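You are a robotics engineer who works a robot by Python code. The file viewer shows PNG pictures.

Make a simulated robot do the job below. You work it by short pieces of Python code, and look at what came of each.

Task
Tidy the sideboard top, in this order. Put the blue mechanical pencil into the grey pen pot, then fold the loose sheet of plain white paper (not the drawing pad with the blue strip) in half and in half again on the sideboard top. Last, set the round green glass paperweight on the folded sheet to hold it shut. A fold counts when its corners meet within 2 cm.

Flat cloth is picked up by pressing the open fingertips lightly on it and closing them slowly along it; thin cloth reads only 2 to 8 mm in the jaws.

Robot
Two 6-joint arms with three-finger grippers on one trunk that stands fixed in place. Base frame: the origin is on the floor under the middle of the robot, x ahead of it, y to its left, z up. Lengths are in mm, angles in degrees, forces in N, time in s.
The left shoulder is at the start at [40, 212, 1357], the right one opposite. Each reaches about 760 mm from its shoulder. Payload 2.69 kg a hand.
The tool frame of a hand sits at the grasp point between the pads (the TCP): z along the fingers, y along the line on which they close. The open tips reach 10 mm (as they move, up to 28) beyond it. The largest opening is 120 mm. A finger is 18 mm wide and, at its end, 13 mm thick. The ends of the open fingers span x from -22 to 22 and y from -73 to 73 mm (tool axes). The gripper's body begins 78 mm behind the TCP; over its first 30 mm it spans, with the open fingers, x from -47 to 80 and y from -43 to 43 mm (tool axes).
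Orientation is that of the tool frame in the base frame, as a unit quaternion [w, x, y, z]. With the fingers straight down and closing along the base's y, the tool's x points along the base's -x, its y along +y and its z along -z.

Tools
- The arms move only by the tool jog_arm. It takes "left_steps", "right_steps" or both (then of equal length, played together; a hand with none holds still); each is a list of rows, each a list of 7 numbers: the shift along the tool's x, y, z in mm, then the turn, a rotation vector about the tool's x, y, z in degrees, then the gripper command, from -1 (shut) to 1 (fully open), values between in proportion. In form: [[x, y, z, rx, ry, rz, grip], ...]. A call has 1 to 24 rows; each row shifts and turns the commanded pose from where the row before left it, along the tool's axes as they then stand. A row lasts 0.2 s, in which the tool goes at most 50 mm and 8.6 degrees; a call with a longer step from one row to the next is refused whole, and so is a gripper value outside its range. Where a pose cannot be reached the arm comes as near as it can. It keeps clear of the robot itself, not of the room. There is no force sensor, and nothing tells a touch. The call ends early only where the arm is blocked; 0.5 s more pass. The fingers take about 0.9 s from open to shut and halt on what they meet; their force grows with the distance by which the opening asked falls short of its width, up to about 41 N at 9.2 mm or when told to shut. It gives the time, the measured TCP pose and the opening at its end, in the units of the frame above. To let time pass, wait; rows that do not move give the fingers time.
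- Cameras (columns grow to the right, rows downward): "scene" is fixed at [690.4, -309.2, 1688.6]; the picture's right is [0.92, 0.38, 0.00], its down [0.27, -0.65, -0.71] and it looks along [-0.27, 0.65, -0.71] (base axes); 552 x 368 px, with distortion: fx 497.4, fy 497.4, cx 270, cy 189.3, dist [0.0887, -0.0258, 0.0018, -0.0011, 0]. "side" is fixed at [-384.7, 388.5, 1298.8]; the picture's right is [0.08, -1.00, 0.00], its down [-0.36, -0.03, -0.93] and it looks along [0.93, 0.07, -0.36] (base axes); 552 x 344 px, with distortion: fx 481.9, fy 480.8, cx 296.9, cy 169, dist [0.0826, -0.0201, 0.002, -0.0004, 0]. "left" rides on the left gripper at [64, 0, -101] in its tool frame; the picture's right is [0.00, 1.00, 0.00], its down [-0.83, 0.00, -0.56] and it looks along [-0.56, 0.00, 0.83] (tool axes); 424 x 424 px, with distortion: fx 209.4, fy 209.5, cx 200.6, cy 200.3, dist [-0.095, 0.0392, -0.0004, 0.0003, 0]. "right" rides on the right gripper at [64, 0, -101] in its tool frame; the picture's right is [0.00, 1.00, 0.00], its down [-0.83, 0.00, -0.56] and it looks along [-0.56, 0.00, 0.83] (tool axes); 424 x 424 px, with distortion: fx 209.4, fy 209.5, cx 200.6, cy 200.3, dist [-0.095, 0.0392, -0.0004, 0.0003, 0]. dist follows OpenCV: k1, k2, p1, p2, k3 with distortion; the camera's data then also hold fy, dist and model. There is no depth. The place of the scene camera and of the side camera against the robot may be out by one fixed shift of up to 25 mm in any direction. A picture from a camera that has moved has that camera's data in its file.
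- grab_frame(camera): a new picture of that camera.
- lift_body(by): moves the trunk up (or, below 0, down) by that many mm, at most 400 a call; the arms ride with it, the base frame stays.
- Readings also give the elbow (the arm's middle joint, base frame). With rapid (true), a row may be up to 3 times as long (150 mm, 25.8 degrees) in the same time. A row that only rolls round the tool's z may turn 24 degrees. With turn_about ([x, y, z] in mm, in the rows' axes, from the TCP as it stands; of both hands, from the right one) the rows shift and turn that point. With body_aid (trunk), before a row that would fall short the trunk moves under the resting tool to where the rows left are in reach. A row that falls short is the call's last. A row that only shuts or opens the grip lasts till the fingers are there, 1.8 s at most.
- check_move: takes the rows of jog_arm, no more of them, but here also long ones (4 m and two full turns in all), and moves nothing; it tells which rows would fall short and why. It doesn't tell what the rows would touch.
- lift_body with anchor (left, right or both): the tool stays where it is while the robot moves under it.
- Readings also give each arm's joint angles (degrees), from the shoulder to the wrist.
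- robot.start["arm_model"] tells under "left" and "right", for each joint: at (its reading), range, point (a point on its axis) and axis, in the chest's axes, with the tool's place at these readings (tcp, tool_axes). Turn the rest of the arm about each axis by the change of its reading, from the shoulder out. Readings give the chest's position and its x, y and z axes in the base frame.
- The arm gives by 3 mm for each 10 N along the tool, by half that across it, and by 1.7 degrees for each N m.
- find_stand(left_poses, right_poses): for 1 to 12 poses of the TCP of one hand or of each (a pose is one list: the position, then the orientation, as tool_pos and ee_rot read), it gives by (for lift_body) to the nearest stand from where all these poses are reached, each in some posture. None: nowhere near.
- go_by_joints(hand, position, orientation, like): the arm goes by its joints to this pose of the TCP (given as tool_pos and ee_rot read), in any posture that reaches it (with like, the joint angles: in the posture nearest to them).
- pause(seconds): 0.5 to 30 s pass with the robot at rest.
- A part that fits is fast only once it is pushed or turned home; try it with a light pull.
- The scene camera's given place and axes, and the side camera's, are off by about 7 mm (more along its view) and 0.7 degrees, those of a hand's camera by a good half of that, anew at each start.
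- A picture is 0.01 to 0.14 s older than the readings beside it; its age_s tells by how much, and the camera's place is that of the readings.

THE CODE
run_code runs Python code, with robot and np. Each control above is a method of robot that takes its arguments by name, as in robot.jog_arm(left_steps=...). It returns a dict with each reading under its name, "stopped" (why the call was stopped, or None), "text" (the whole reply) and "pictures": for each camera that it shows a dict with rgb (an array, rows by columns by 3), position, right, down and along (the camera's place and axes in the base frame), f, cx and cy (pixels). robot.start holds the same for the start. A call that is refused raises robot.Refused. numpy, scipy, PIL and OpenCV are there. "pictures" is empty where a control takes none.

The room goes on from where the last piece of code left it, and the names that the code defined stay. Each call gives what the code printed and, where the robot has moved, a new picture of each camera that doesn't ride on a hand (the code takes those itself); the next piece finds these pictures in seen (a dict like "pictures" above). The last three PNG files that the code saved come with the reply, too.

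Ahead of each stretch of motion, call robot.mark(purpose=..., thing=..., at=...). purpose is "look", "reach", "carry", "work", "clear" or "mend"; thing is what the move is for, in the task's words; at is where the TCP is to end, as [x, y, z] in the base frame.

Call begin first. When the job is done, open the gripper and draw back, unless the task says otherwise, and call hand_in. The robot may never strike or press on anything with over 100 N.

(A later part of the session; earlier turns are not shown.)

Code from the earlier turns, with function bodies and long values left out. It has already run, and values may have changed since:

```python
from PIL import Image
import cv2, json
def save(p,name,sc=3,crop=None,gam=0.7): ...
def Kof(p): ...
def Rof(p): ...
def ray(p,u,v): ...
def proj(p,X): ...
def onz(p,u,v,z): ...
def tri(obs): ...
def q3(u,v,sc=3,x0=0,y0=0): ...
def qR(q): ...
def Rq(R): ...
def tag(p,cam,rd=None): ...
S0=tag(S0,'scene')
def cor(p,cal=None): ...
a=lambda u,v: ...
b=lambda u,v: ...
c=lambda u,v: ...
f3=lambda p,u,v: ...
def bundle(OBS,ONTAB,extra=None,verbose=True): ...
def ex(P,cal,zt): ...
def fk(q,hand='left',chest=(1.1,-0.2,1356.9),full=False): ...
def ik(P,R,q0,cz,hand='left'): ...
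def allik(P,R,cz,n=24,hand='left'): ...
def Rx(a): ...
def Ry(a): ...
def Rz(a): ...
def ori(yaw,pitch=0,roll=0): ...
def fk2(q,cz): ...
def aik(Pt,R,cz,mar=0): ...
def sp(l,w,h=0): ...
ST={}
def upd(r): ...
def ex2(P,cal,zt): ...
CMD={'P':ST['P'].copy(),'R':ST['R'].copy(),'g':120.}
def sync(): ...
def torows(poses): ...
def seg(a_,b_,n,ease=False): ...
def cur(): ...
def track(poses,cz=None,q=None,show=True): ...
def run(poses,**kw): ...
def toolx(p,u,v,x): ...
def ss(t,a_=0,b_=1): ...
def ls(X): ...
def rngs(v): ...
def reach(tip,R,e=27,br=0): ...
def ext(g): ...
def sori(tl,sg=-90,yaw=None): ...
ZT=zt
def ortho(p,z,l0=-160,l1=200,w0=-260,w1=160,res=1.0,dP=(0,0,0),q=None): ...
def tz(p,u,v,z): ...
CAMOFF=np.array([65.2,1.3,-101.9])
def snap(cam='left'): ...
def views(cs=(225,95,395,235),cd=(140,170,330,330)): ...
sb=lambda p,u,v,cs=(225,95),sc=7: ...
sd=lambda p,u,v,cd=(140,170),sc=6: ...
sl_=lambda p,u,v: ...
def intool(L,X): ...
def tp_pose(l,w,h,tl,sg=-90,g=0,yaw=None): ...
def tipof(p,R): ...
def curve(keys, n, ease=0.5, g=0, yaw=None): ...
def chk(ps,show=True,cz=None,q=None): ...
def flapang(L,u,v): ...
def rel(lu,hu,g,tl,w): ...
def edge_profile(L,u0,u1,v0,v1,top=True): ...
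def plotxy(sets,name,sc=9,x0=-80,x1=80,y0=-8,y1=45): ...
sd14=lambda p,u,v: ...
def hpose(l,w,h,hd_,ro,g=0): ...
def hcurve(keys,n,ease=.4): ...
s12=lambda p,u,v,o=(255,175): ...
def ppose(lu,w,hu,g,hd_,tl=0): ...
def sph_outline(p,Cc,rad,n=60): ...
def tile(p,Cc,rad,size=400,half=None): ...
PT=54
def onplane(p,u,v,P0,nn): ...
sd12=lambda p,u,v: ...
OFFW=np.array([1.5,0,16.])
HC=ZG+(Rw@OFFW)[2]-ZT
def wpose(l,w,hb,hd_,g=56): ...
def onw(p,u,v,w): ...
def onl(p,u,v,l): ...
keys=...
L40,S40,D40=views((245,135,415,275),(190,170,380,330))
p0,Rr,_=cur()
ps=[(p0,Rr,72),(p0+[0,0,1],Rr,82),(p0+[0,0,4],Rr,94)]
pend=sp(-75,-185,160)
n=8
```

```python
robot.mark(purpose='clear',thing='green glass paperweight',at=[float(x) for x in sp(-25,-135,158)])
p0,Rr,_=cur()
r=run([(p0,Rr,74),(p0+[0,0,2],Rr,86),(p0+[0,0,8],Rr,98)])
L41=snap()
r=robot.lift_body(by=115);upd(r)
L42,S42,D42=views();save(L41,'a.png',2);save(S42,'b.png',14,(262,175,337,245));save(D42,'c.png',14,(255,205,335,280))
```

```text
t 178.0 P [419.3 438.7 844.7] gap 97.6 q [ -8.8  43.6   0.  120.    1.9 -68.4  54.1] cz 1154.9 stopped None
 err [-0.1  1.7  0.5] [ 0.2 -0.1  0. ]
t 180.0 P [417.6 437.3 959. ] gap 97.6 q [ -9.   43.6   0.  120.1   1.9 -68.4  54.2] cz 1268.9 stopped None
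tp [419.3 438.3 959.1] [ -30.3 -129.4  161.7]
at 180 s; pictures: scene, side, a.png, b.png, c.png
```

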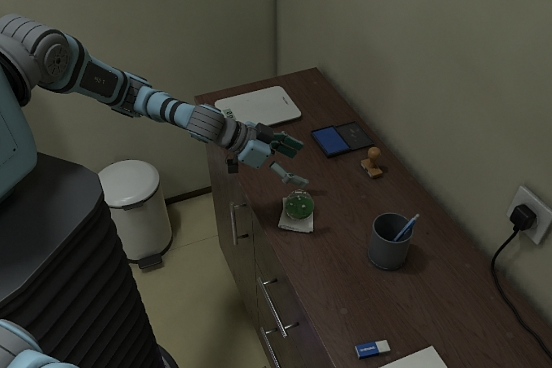

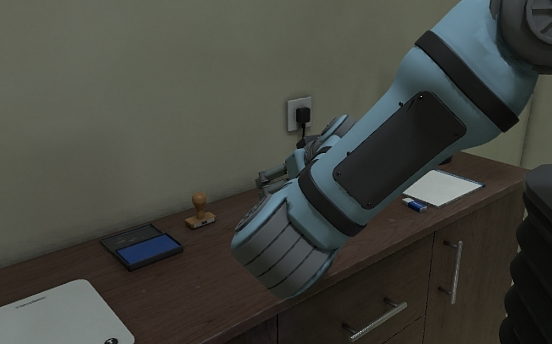

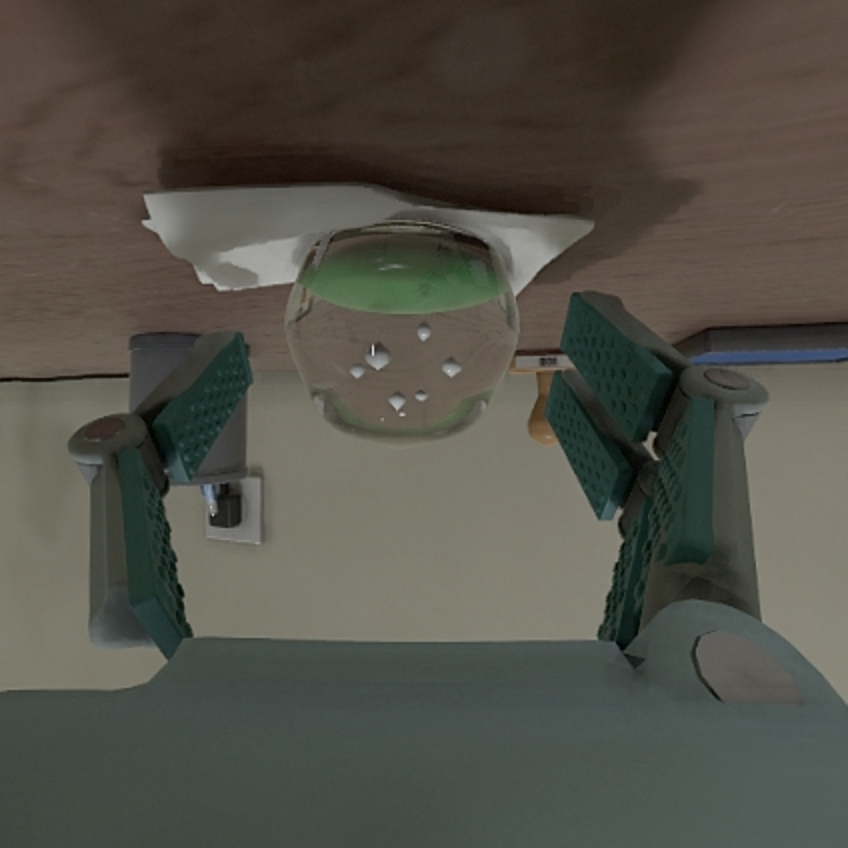

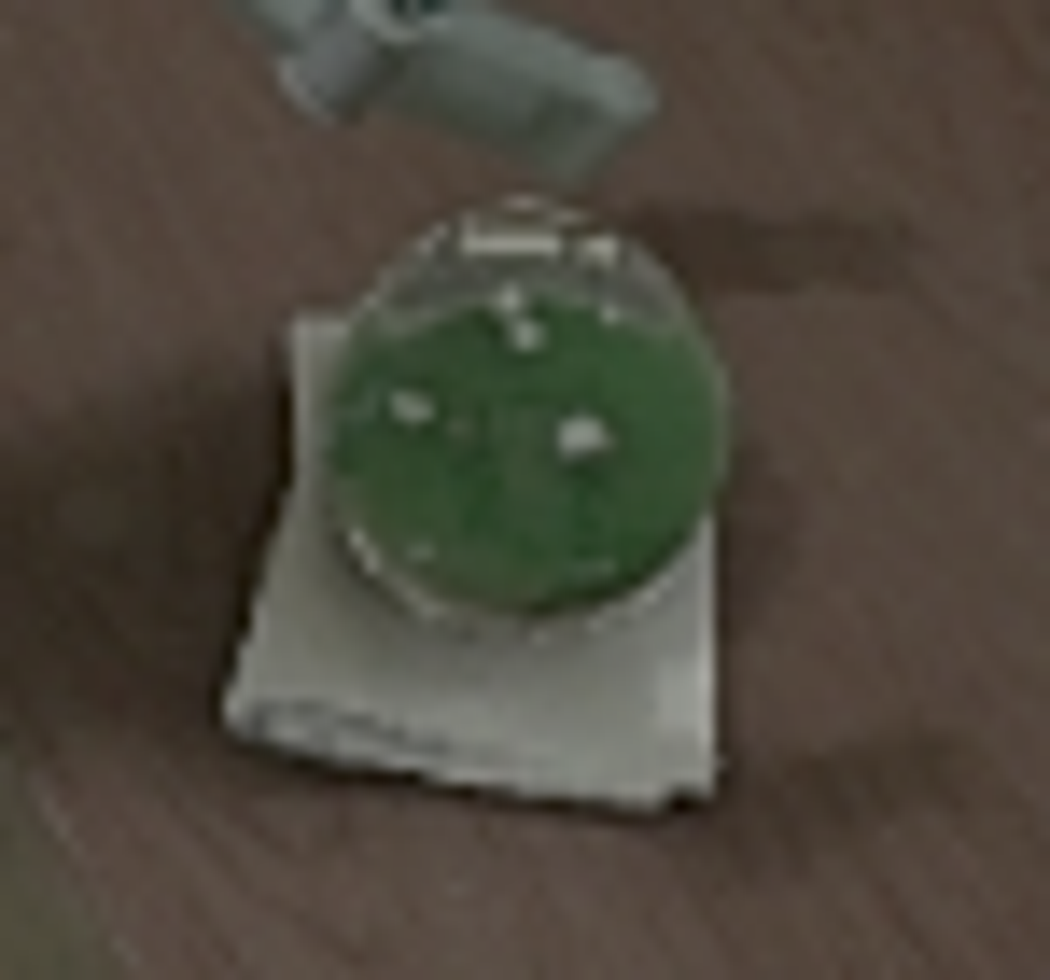

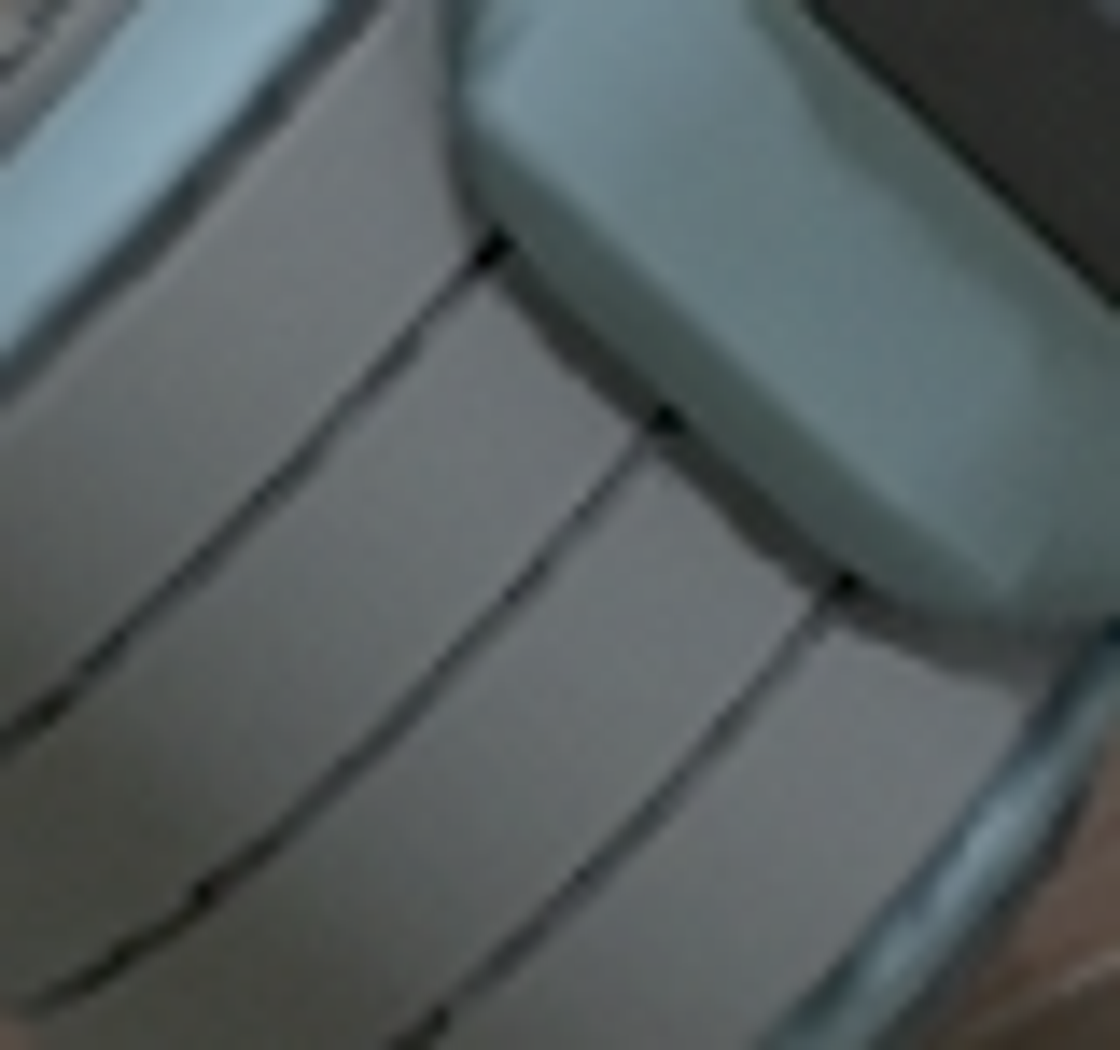

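```python
CMD['P']=(ST['P']+L42['tp'])/2
tgt=(sp(5,-85,170),ori(35,10),120)
ps=seg(cur(),tgt,7,True);qs=chk(ps);print(robot.check_move(left_steps=torows(ps))['text'])
robot.mark(purpose='look',thing='corners of the folded sheet',at=[float(x) for x in tgt[0]])
if all(q is not None for q in qs):
    r=run(ps)
    L43,S43,D43=views();save(S43,'b.png',14,(262,175,337,245));save(D43,'c.png',14,(255,205,335,280))
    uv=proj(cor(L43),sp(-30,-135,10))[0].astype(int);print(uv);box=(max(uv[0]-75,0),max(uv[1]-60,0),uv[0]+75,uv[1]+60);print(box);save(L43,'a.png',9,box,.9)
```

```text
0 [418.2 443.5 959.9] [ -6.7  46.8   0.  118.9   9.1 -71.7  53.7] dq 7 elb z 1066
1 [417.8 451.6 961.1] [ -2.8  50.2   0.  116.5  18.7 -76.1  52. ] dq 10 elb z 1080
2 [417.3 461.3 962.5] [  2.7  52.4   0.  111.8  28.6 -81.3  48.3] dq 10 elb z 1092
3 [416.8 471.5 964. ] [  9.6  52.6   0.  105.   36.3 -87.8  42.8] dq 8 elb z 1098
4 [416.3 481.1 965.4] [ 17.   51.1   0.   96.8  40.2 -94.7  36.7] dq 8 elb z 1101
5 [415.9 489.3 966.6] [  23.8   49.1    0.    88.5   40.8 -100.5   31. ] dq 8 elb z 1104
6 [415.6 494.9 967.4] [  28.8   47.5    0.    81.8   39.8 -104.3   26.9] dq 7 elb z 1109
True max step 10.3 7.9
every row is in reach
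t 181.8 P [415.8 495.  967.6] gap 120.1 q [  29.3   47.3    0.    81.6   39.6 -104.7   26.6] cz 1268.8 stopped None
 err [0.2 0.1 0.2] [-0.1  0.1 -0.3]
tp [416.8 494.  967.1] [  5.3 -86.5 169.7]
[150  73]
(np.int64(75), np.int64(13), np.int64(225), np.int64(133))
at 182 s; pictures: scene, side, b.png, c.png, a.png
```

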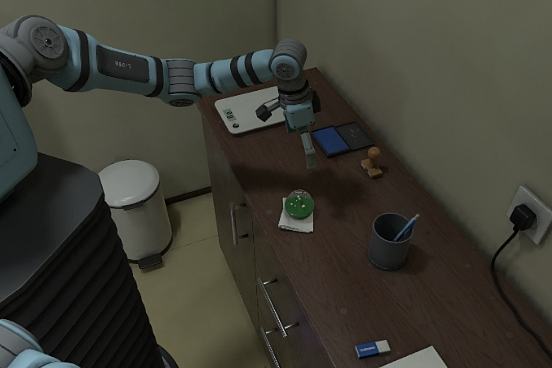

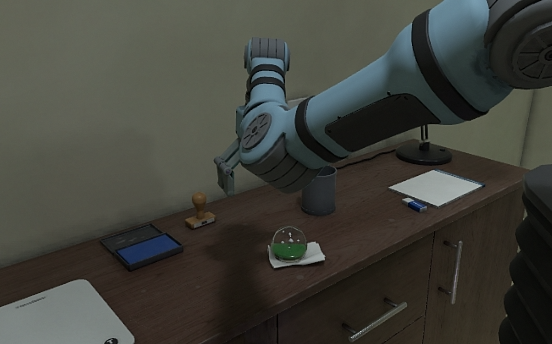

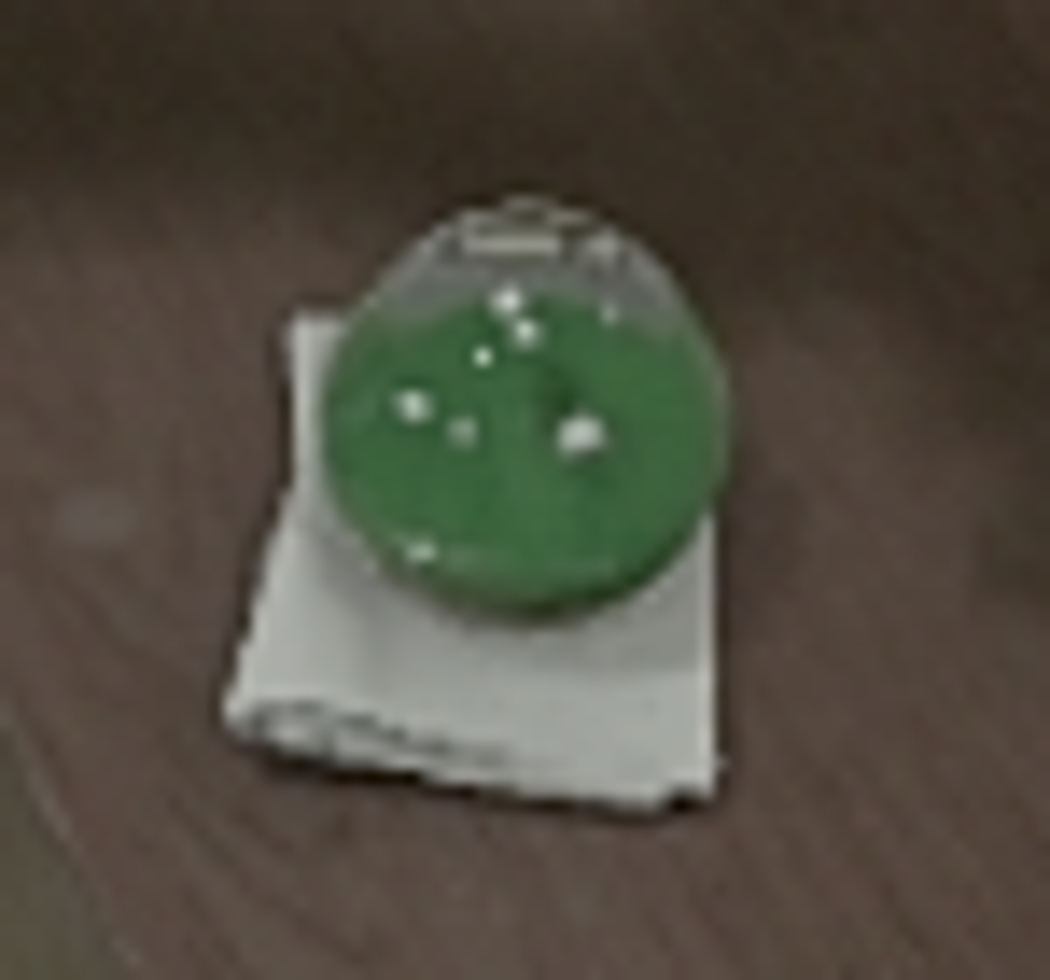

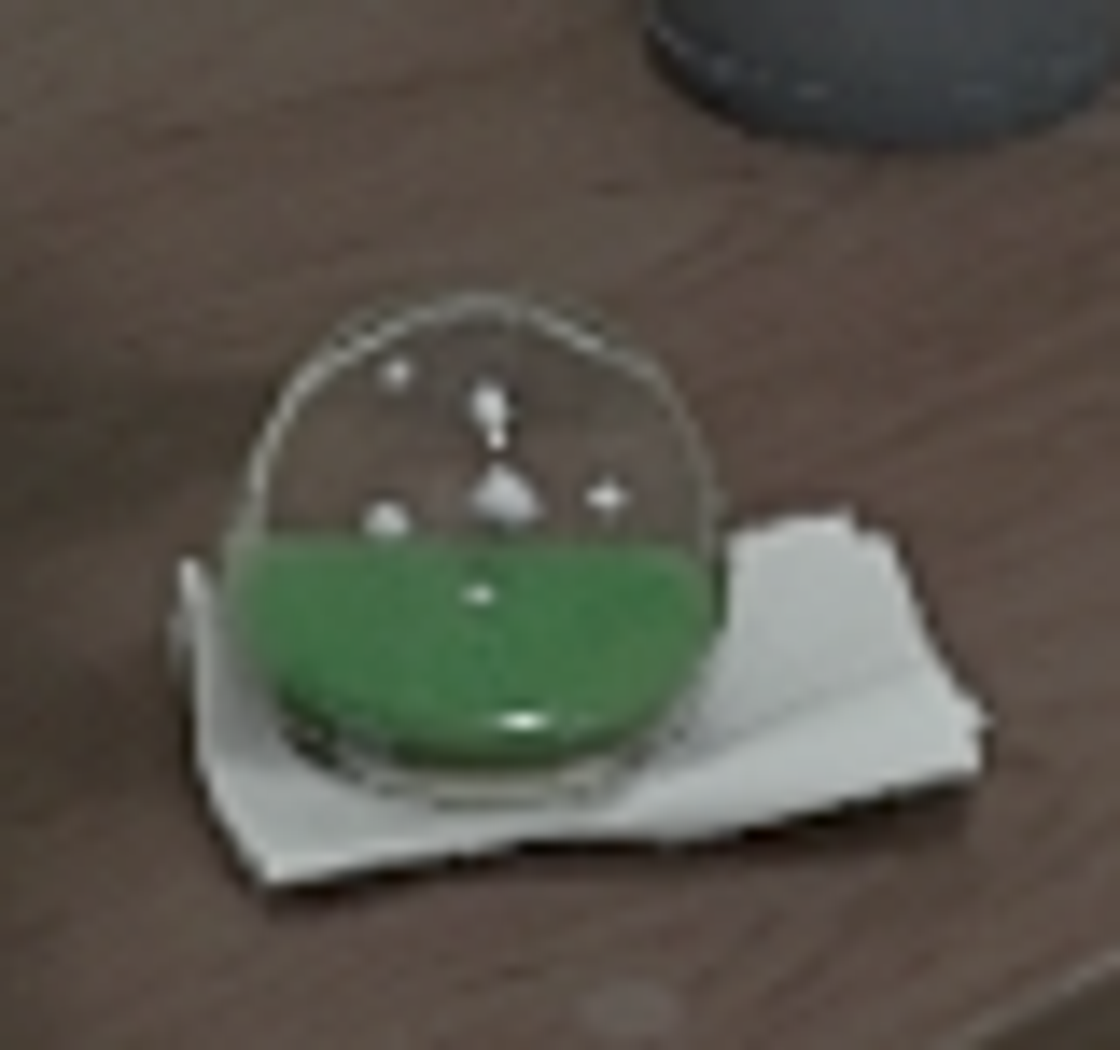

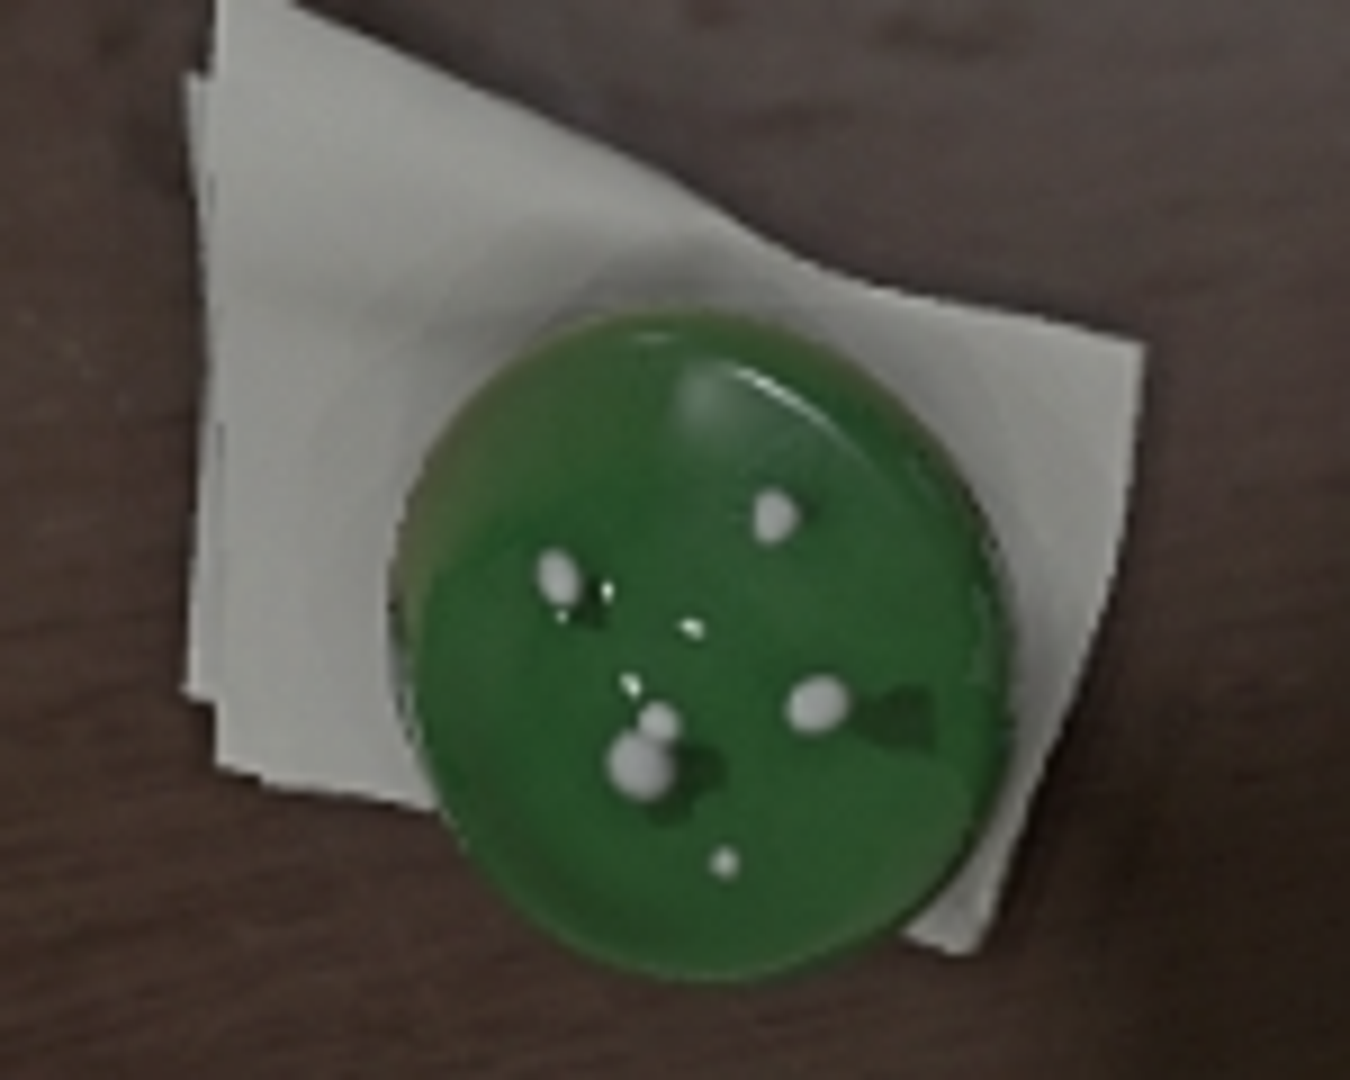

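```python
h9=lambda u,v:(cor(L43),*q3(u,v,9,75,13)); s14=lambda u,v:(cor(S43),*q3(u,v,14,262,175)); d14=lambda u,v:(cor(D43),*q3(u,v,14,255,205))
C_={}
for n,o in {'c1':[h9(185,693),s14(652,812),d14(890,540)],'c2':[h9(217,765),s14(712,800),d14(848,512)],'c3':[h9(263,783),s14(722,765)],'topL':[h9(978,950),d14(188,558)],'apexL':[h9(1143,345),s14(288,318),d14(265,885)]}.items():
    X,e=tri(o);C_[n]=X;print(n,ls(X),e)
for a_,b_ in(('c1','c2'),('c1','c3'),('c2','c3')): print(a_,b_,np.linalg.norm(C_[a_]-C_[b_]).round(1))
print('flat estimate',[np.linalg.norm(onz(*h9(185,693),ZT+z1)-onz(*h9(263,783),ZT+z2)).round(1) for z1,z2 in((5,5),(3,8),(8,3))])
for l in(5,10,15): print('botL',onl(D43,*q3(170,618,14,255,205),l),np.linalg.norm(onl(D43,*q3(170,618,14,255,205),l)-ls(C_['topL'])).round(1))
save(L43,'a.png',24,(88,65,135,112),1.0)
save(np.concatenate([S0['rgb'],S43['rgb']],1),'b.png',2)
save(L43,'c.png',24,(165,85,205,125),1.0)
```

```text
c1 [ -24.5 -202.     6.4] [1.5, 1.7, 0.5]
c2 [ -14.8 -202.5    6. ] [0.6, 1.1, 0.7]
c3 [ -11.6 -197.3    6.9] [0.2, 0.2]
topL [  19.7 -109.    16.3] [0.3, 0.3]
apexL [-43.1 -78.3   7.6] [1.3, 0.9, 0.8]
c1 c2 9.8
c1 c3 13.8
c2 c3 6.1
flat estimate [np.float64(13.1), np.float64(14.2), np.float64(14.2)]
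botL [  5.  -96.2  18.1] 19.6
botL [ 10.  -99.6  14.5] 13.7
botL [  15.  -102.9   11. ] 9.3
at 182 s; pictures: a.png, c.png
```

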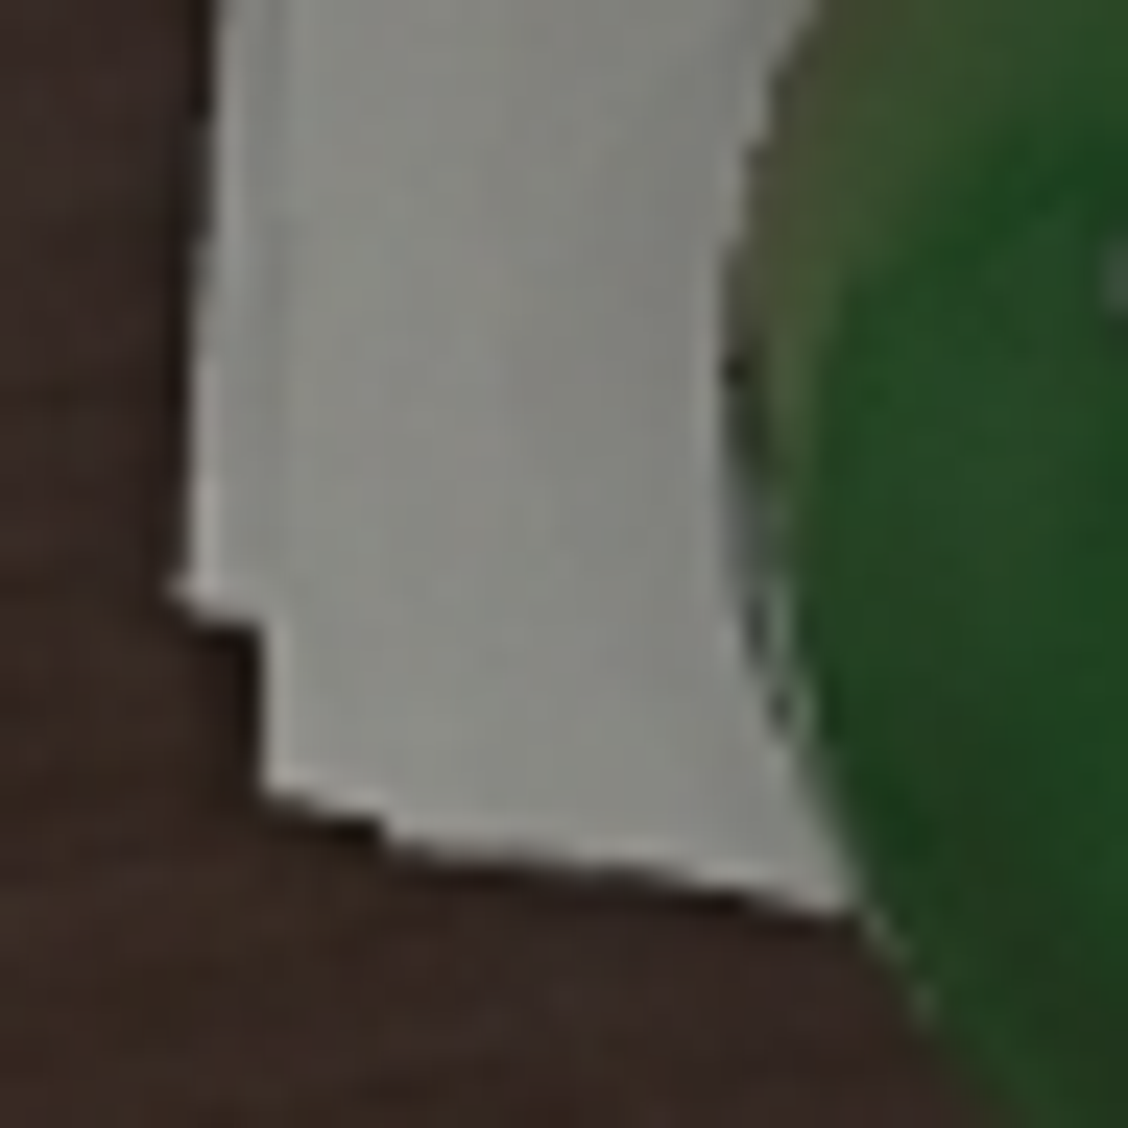

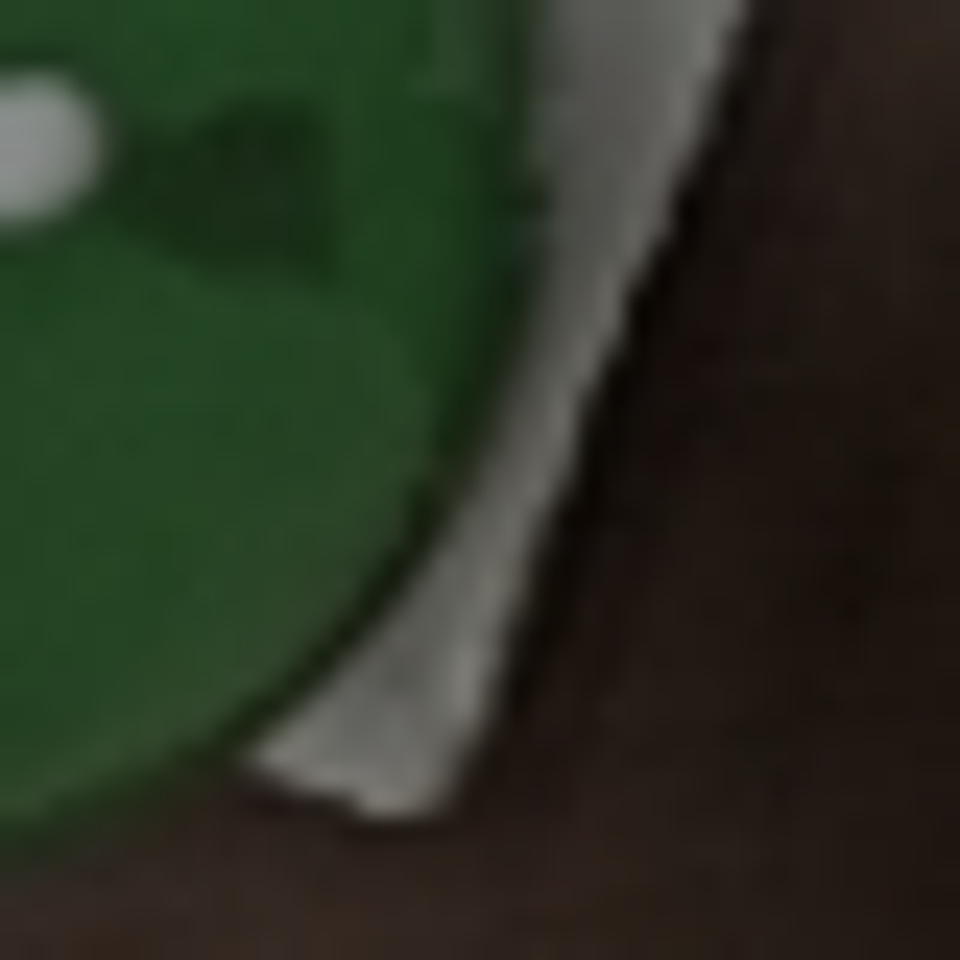

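```python
im=L43['rgb'][60:112,88:135].astype(float).mean(2);m=np.median(im[im>100]);e=np.clip((im-m)*14+128,0,255).astype(np.uint8)
Image.fromarray(e).resize((47*18,52*18),Image.BICUBIC).save('a.png')
d=np.abs(cv2.GaussianBlur(S0['rgb'].astype(float),(0,0),.8)-cv2.GaussianBlur(S43['rgb'].astype(float),(0,0),.8)).max(2)
Image.fromarray(np.clip(d*5,0,255).astype(np.uint8)).resize((1104,736)).save('b.png')
save(S43,'c.png',4,(200,70,480,368))
```

```text
at 182 s; pictures: a.png, b.png, c.png
```

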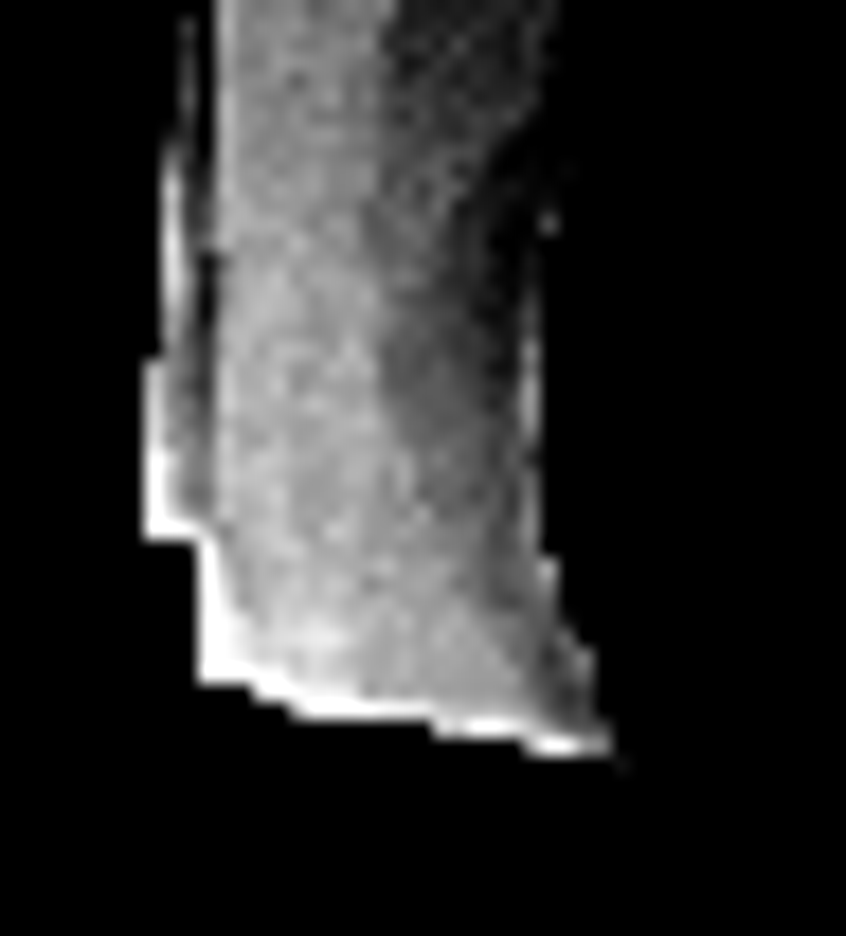

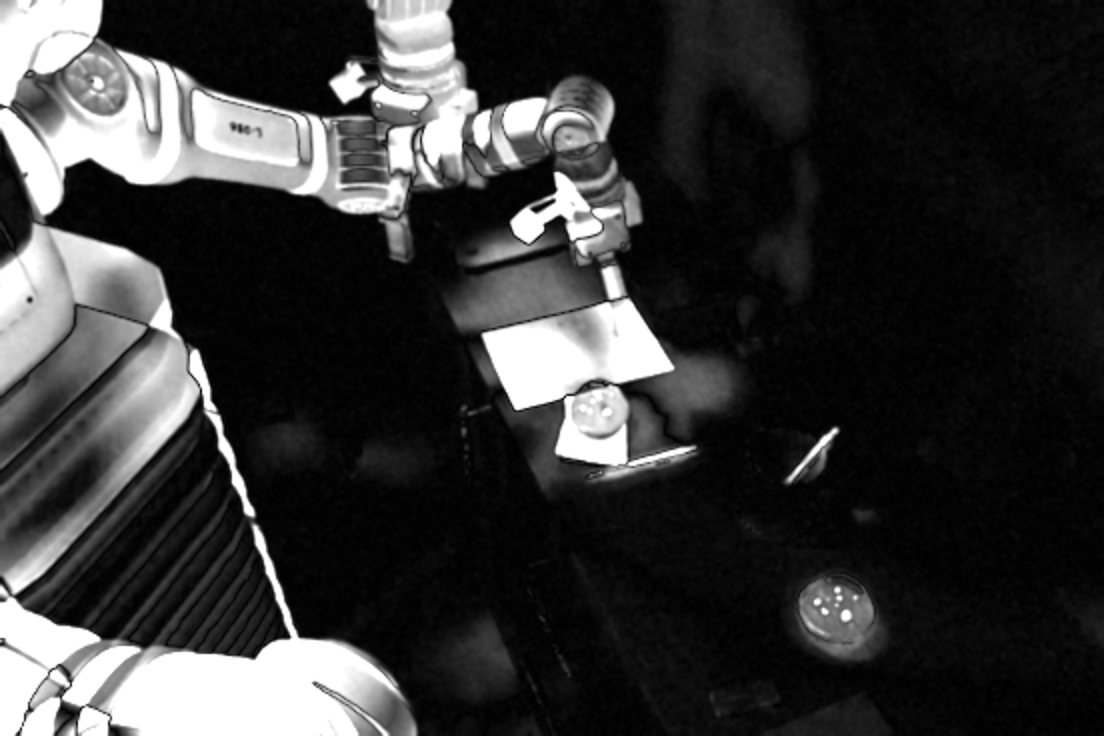

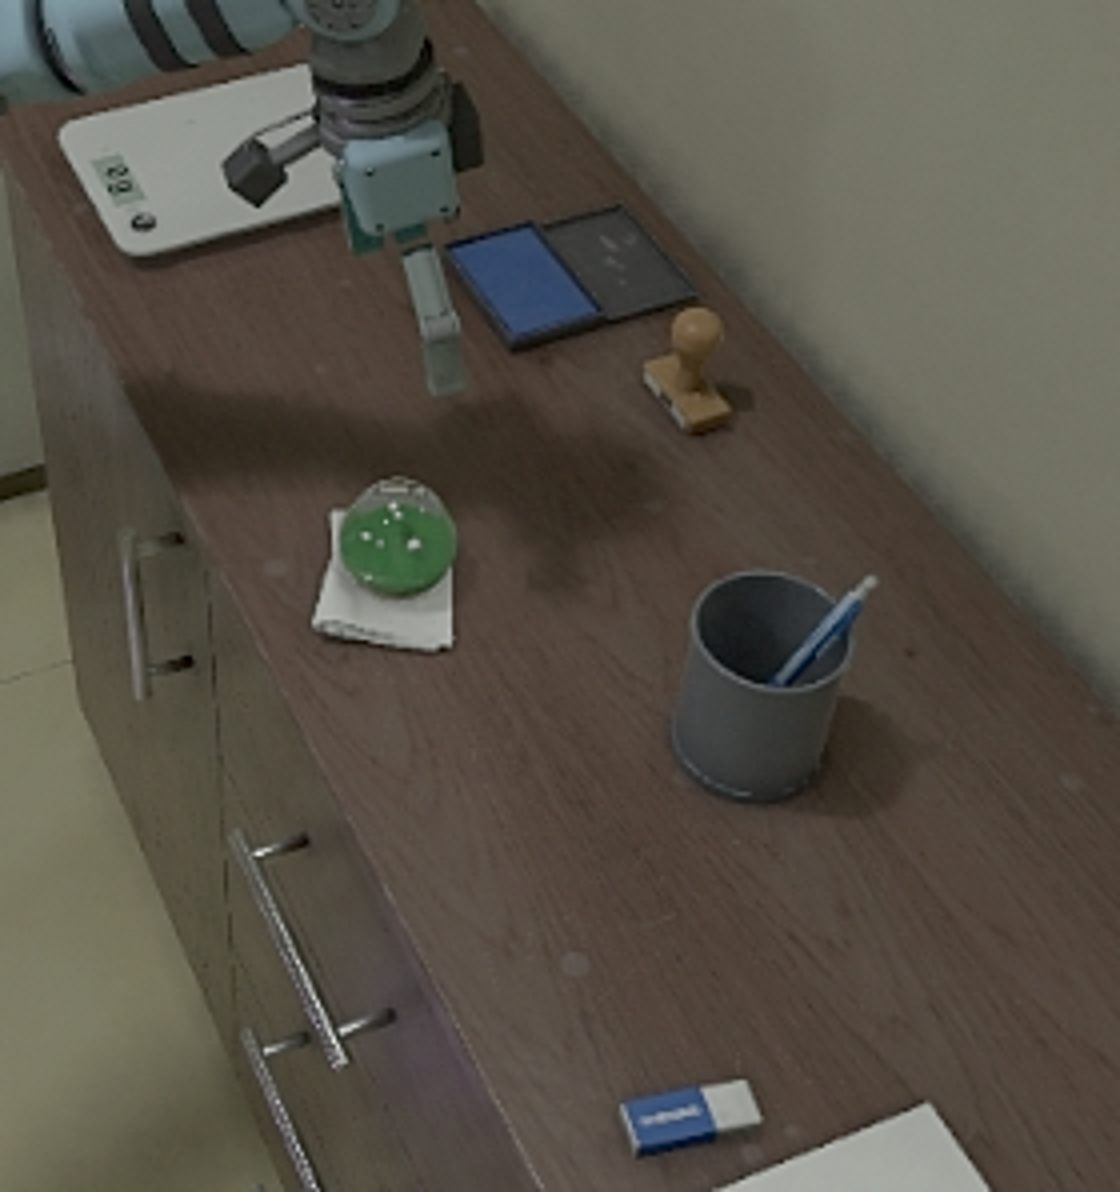

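Request:
hand_in()

```text
Handed in.
```

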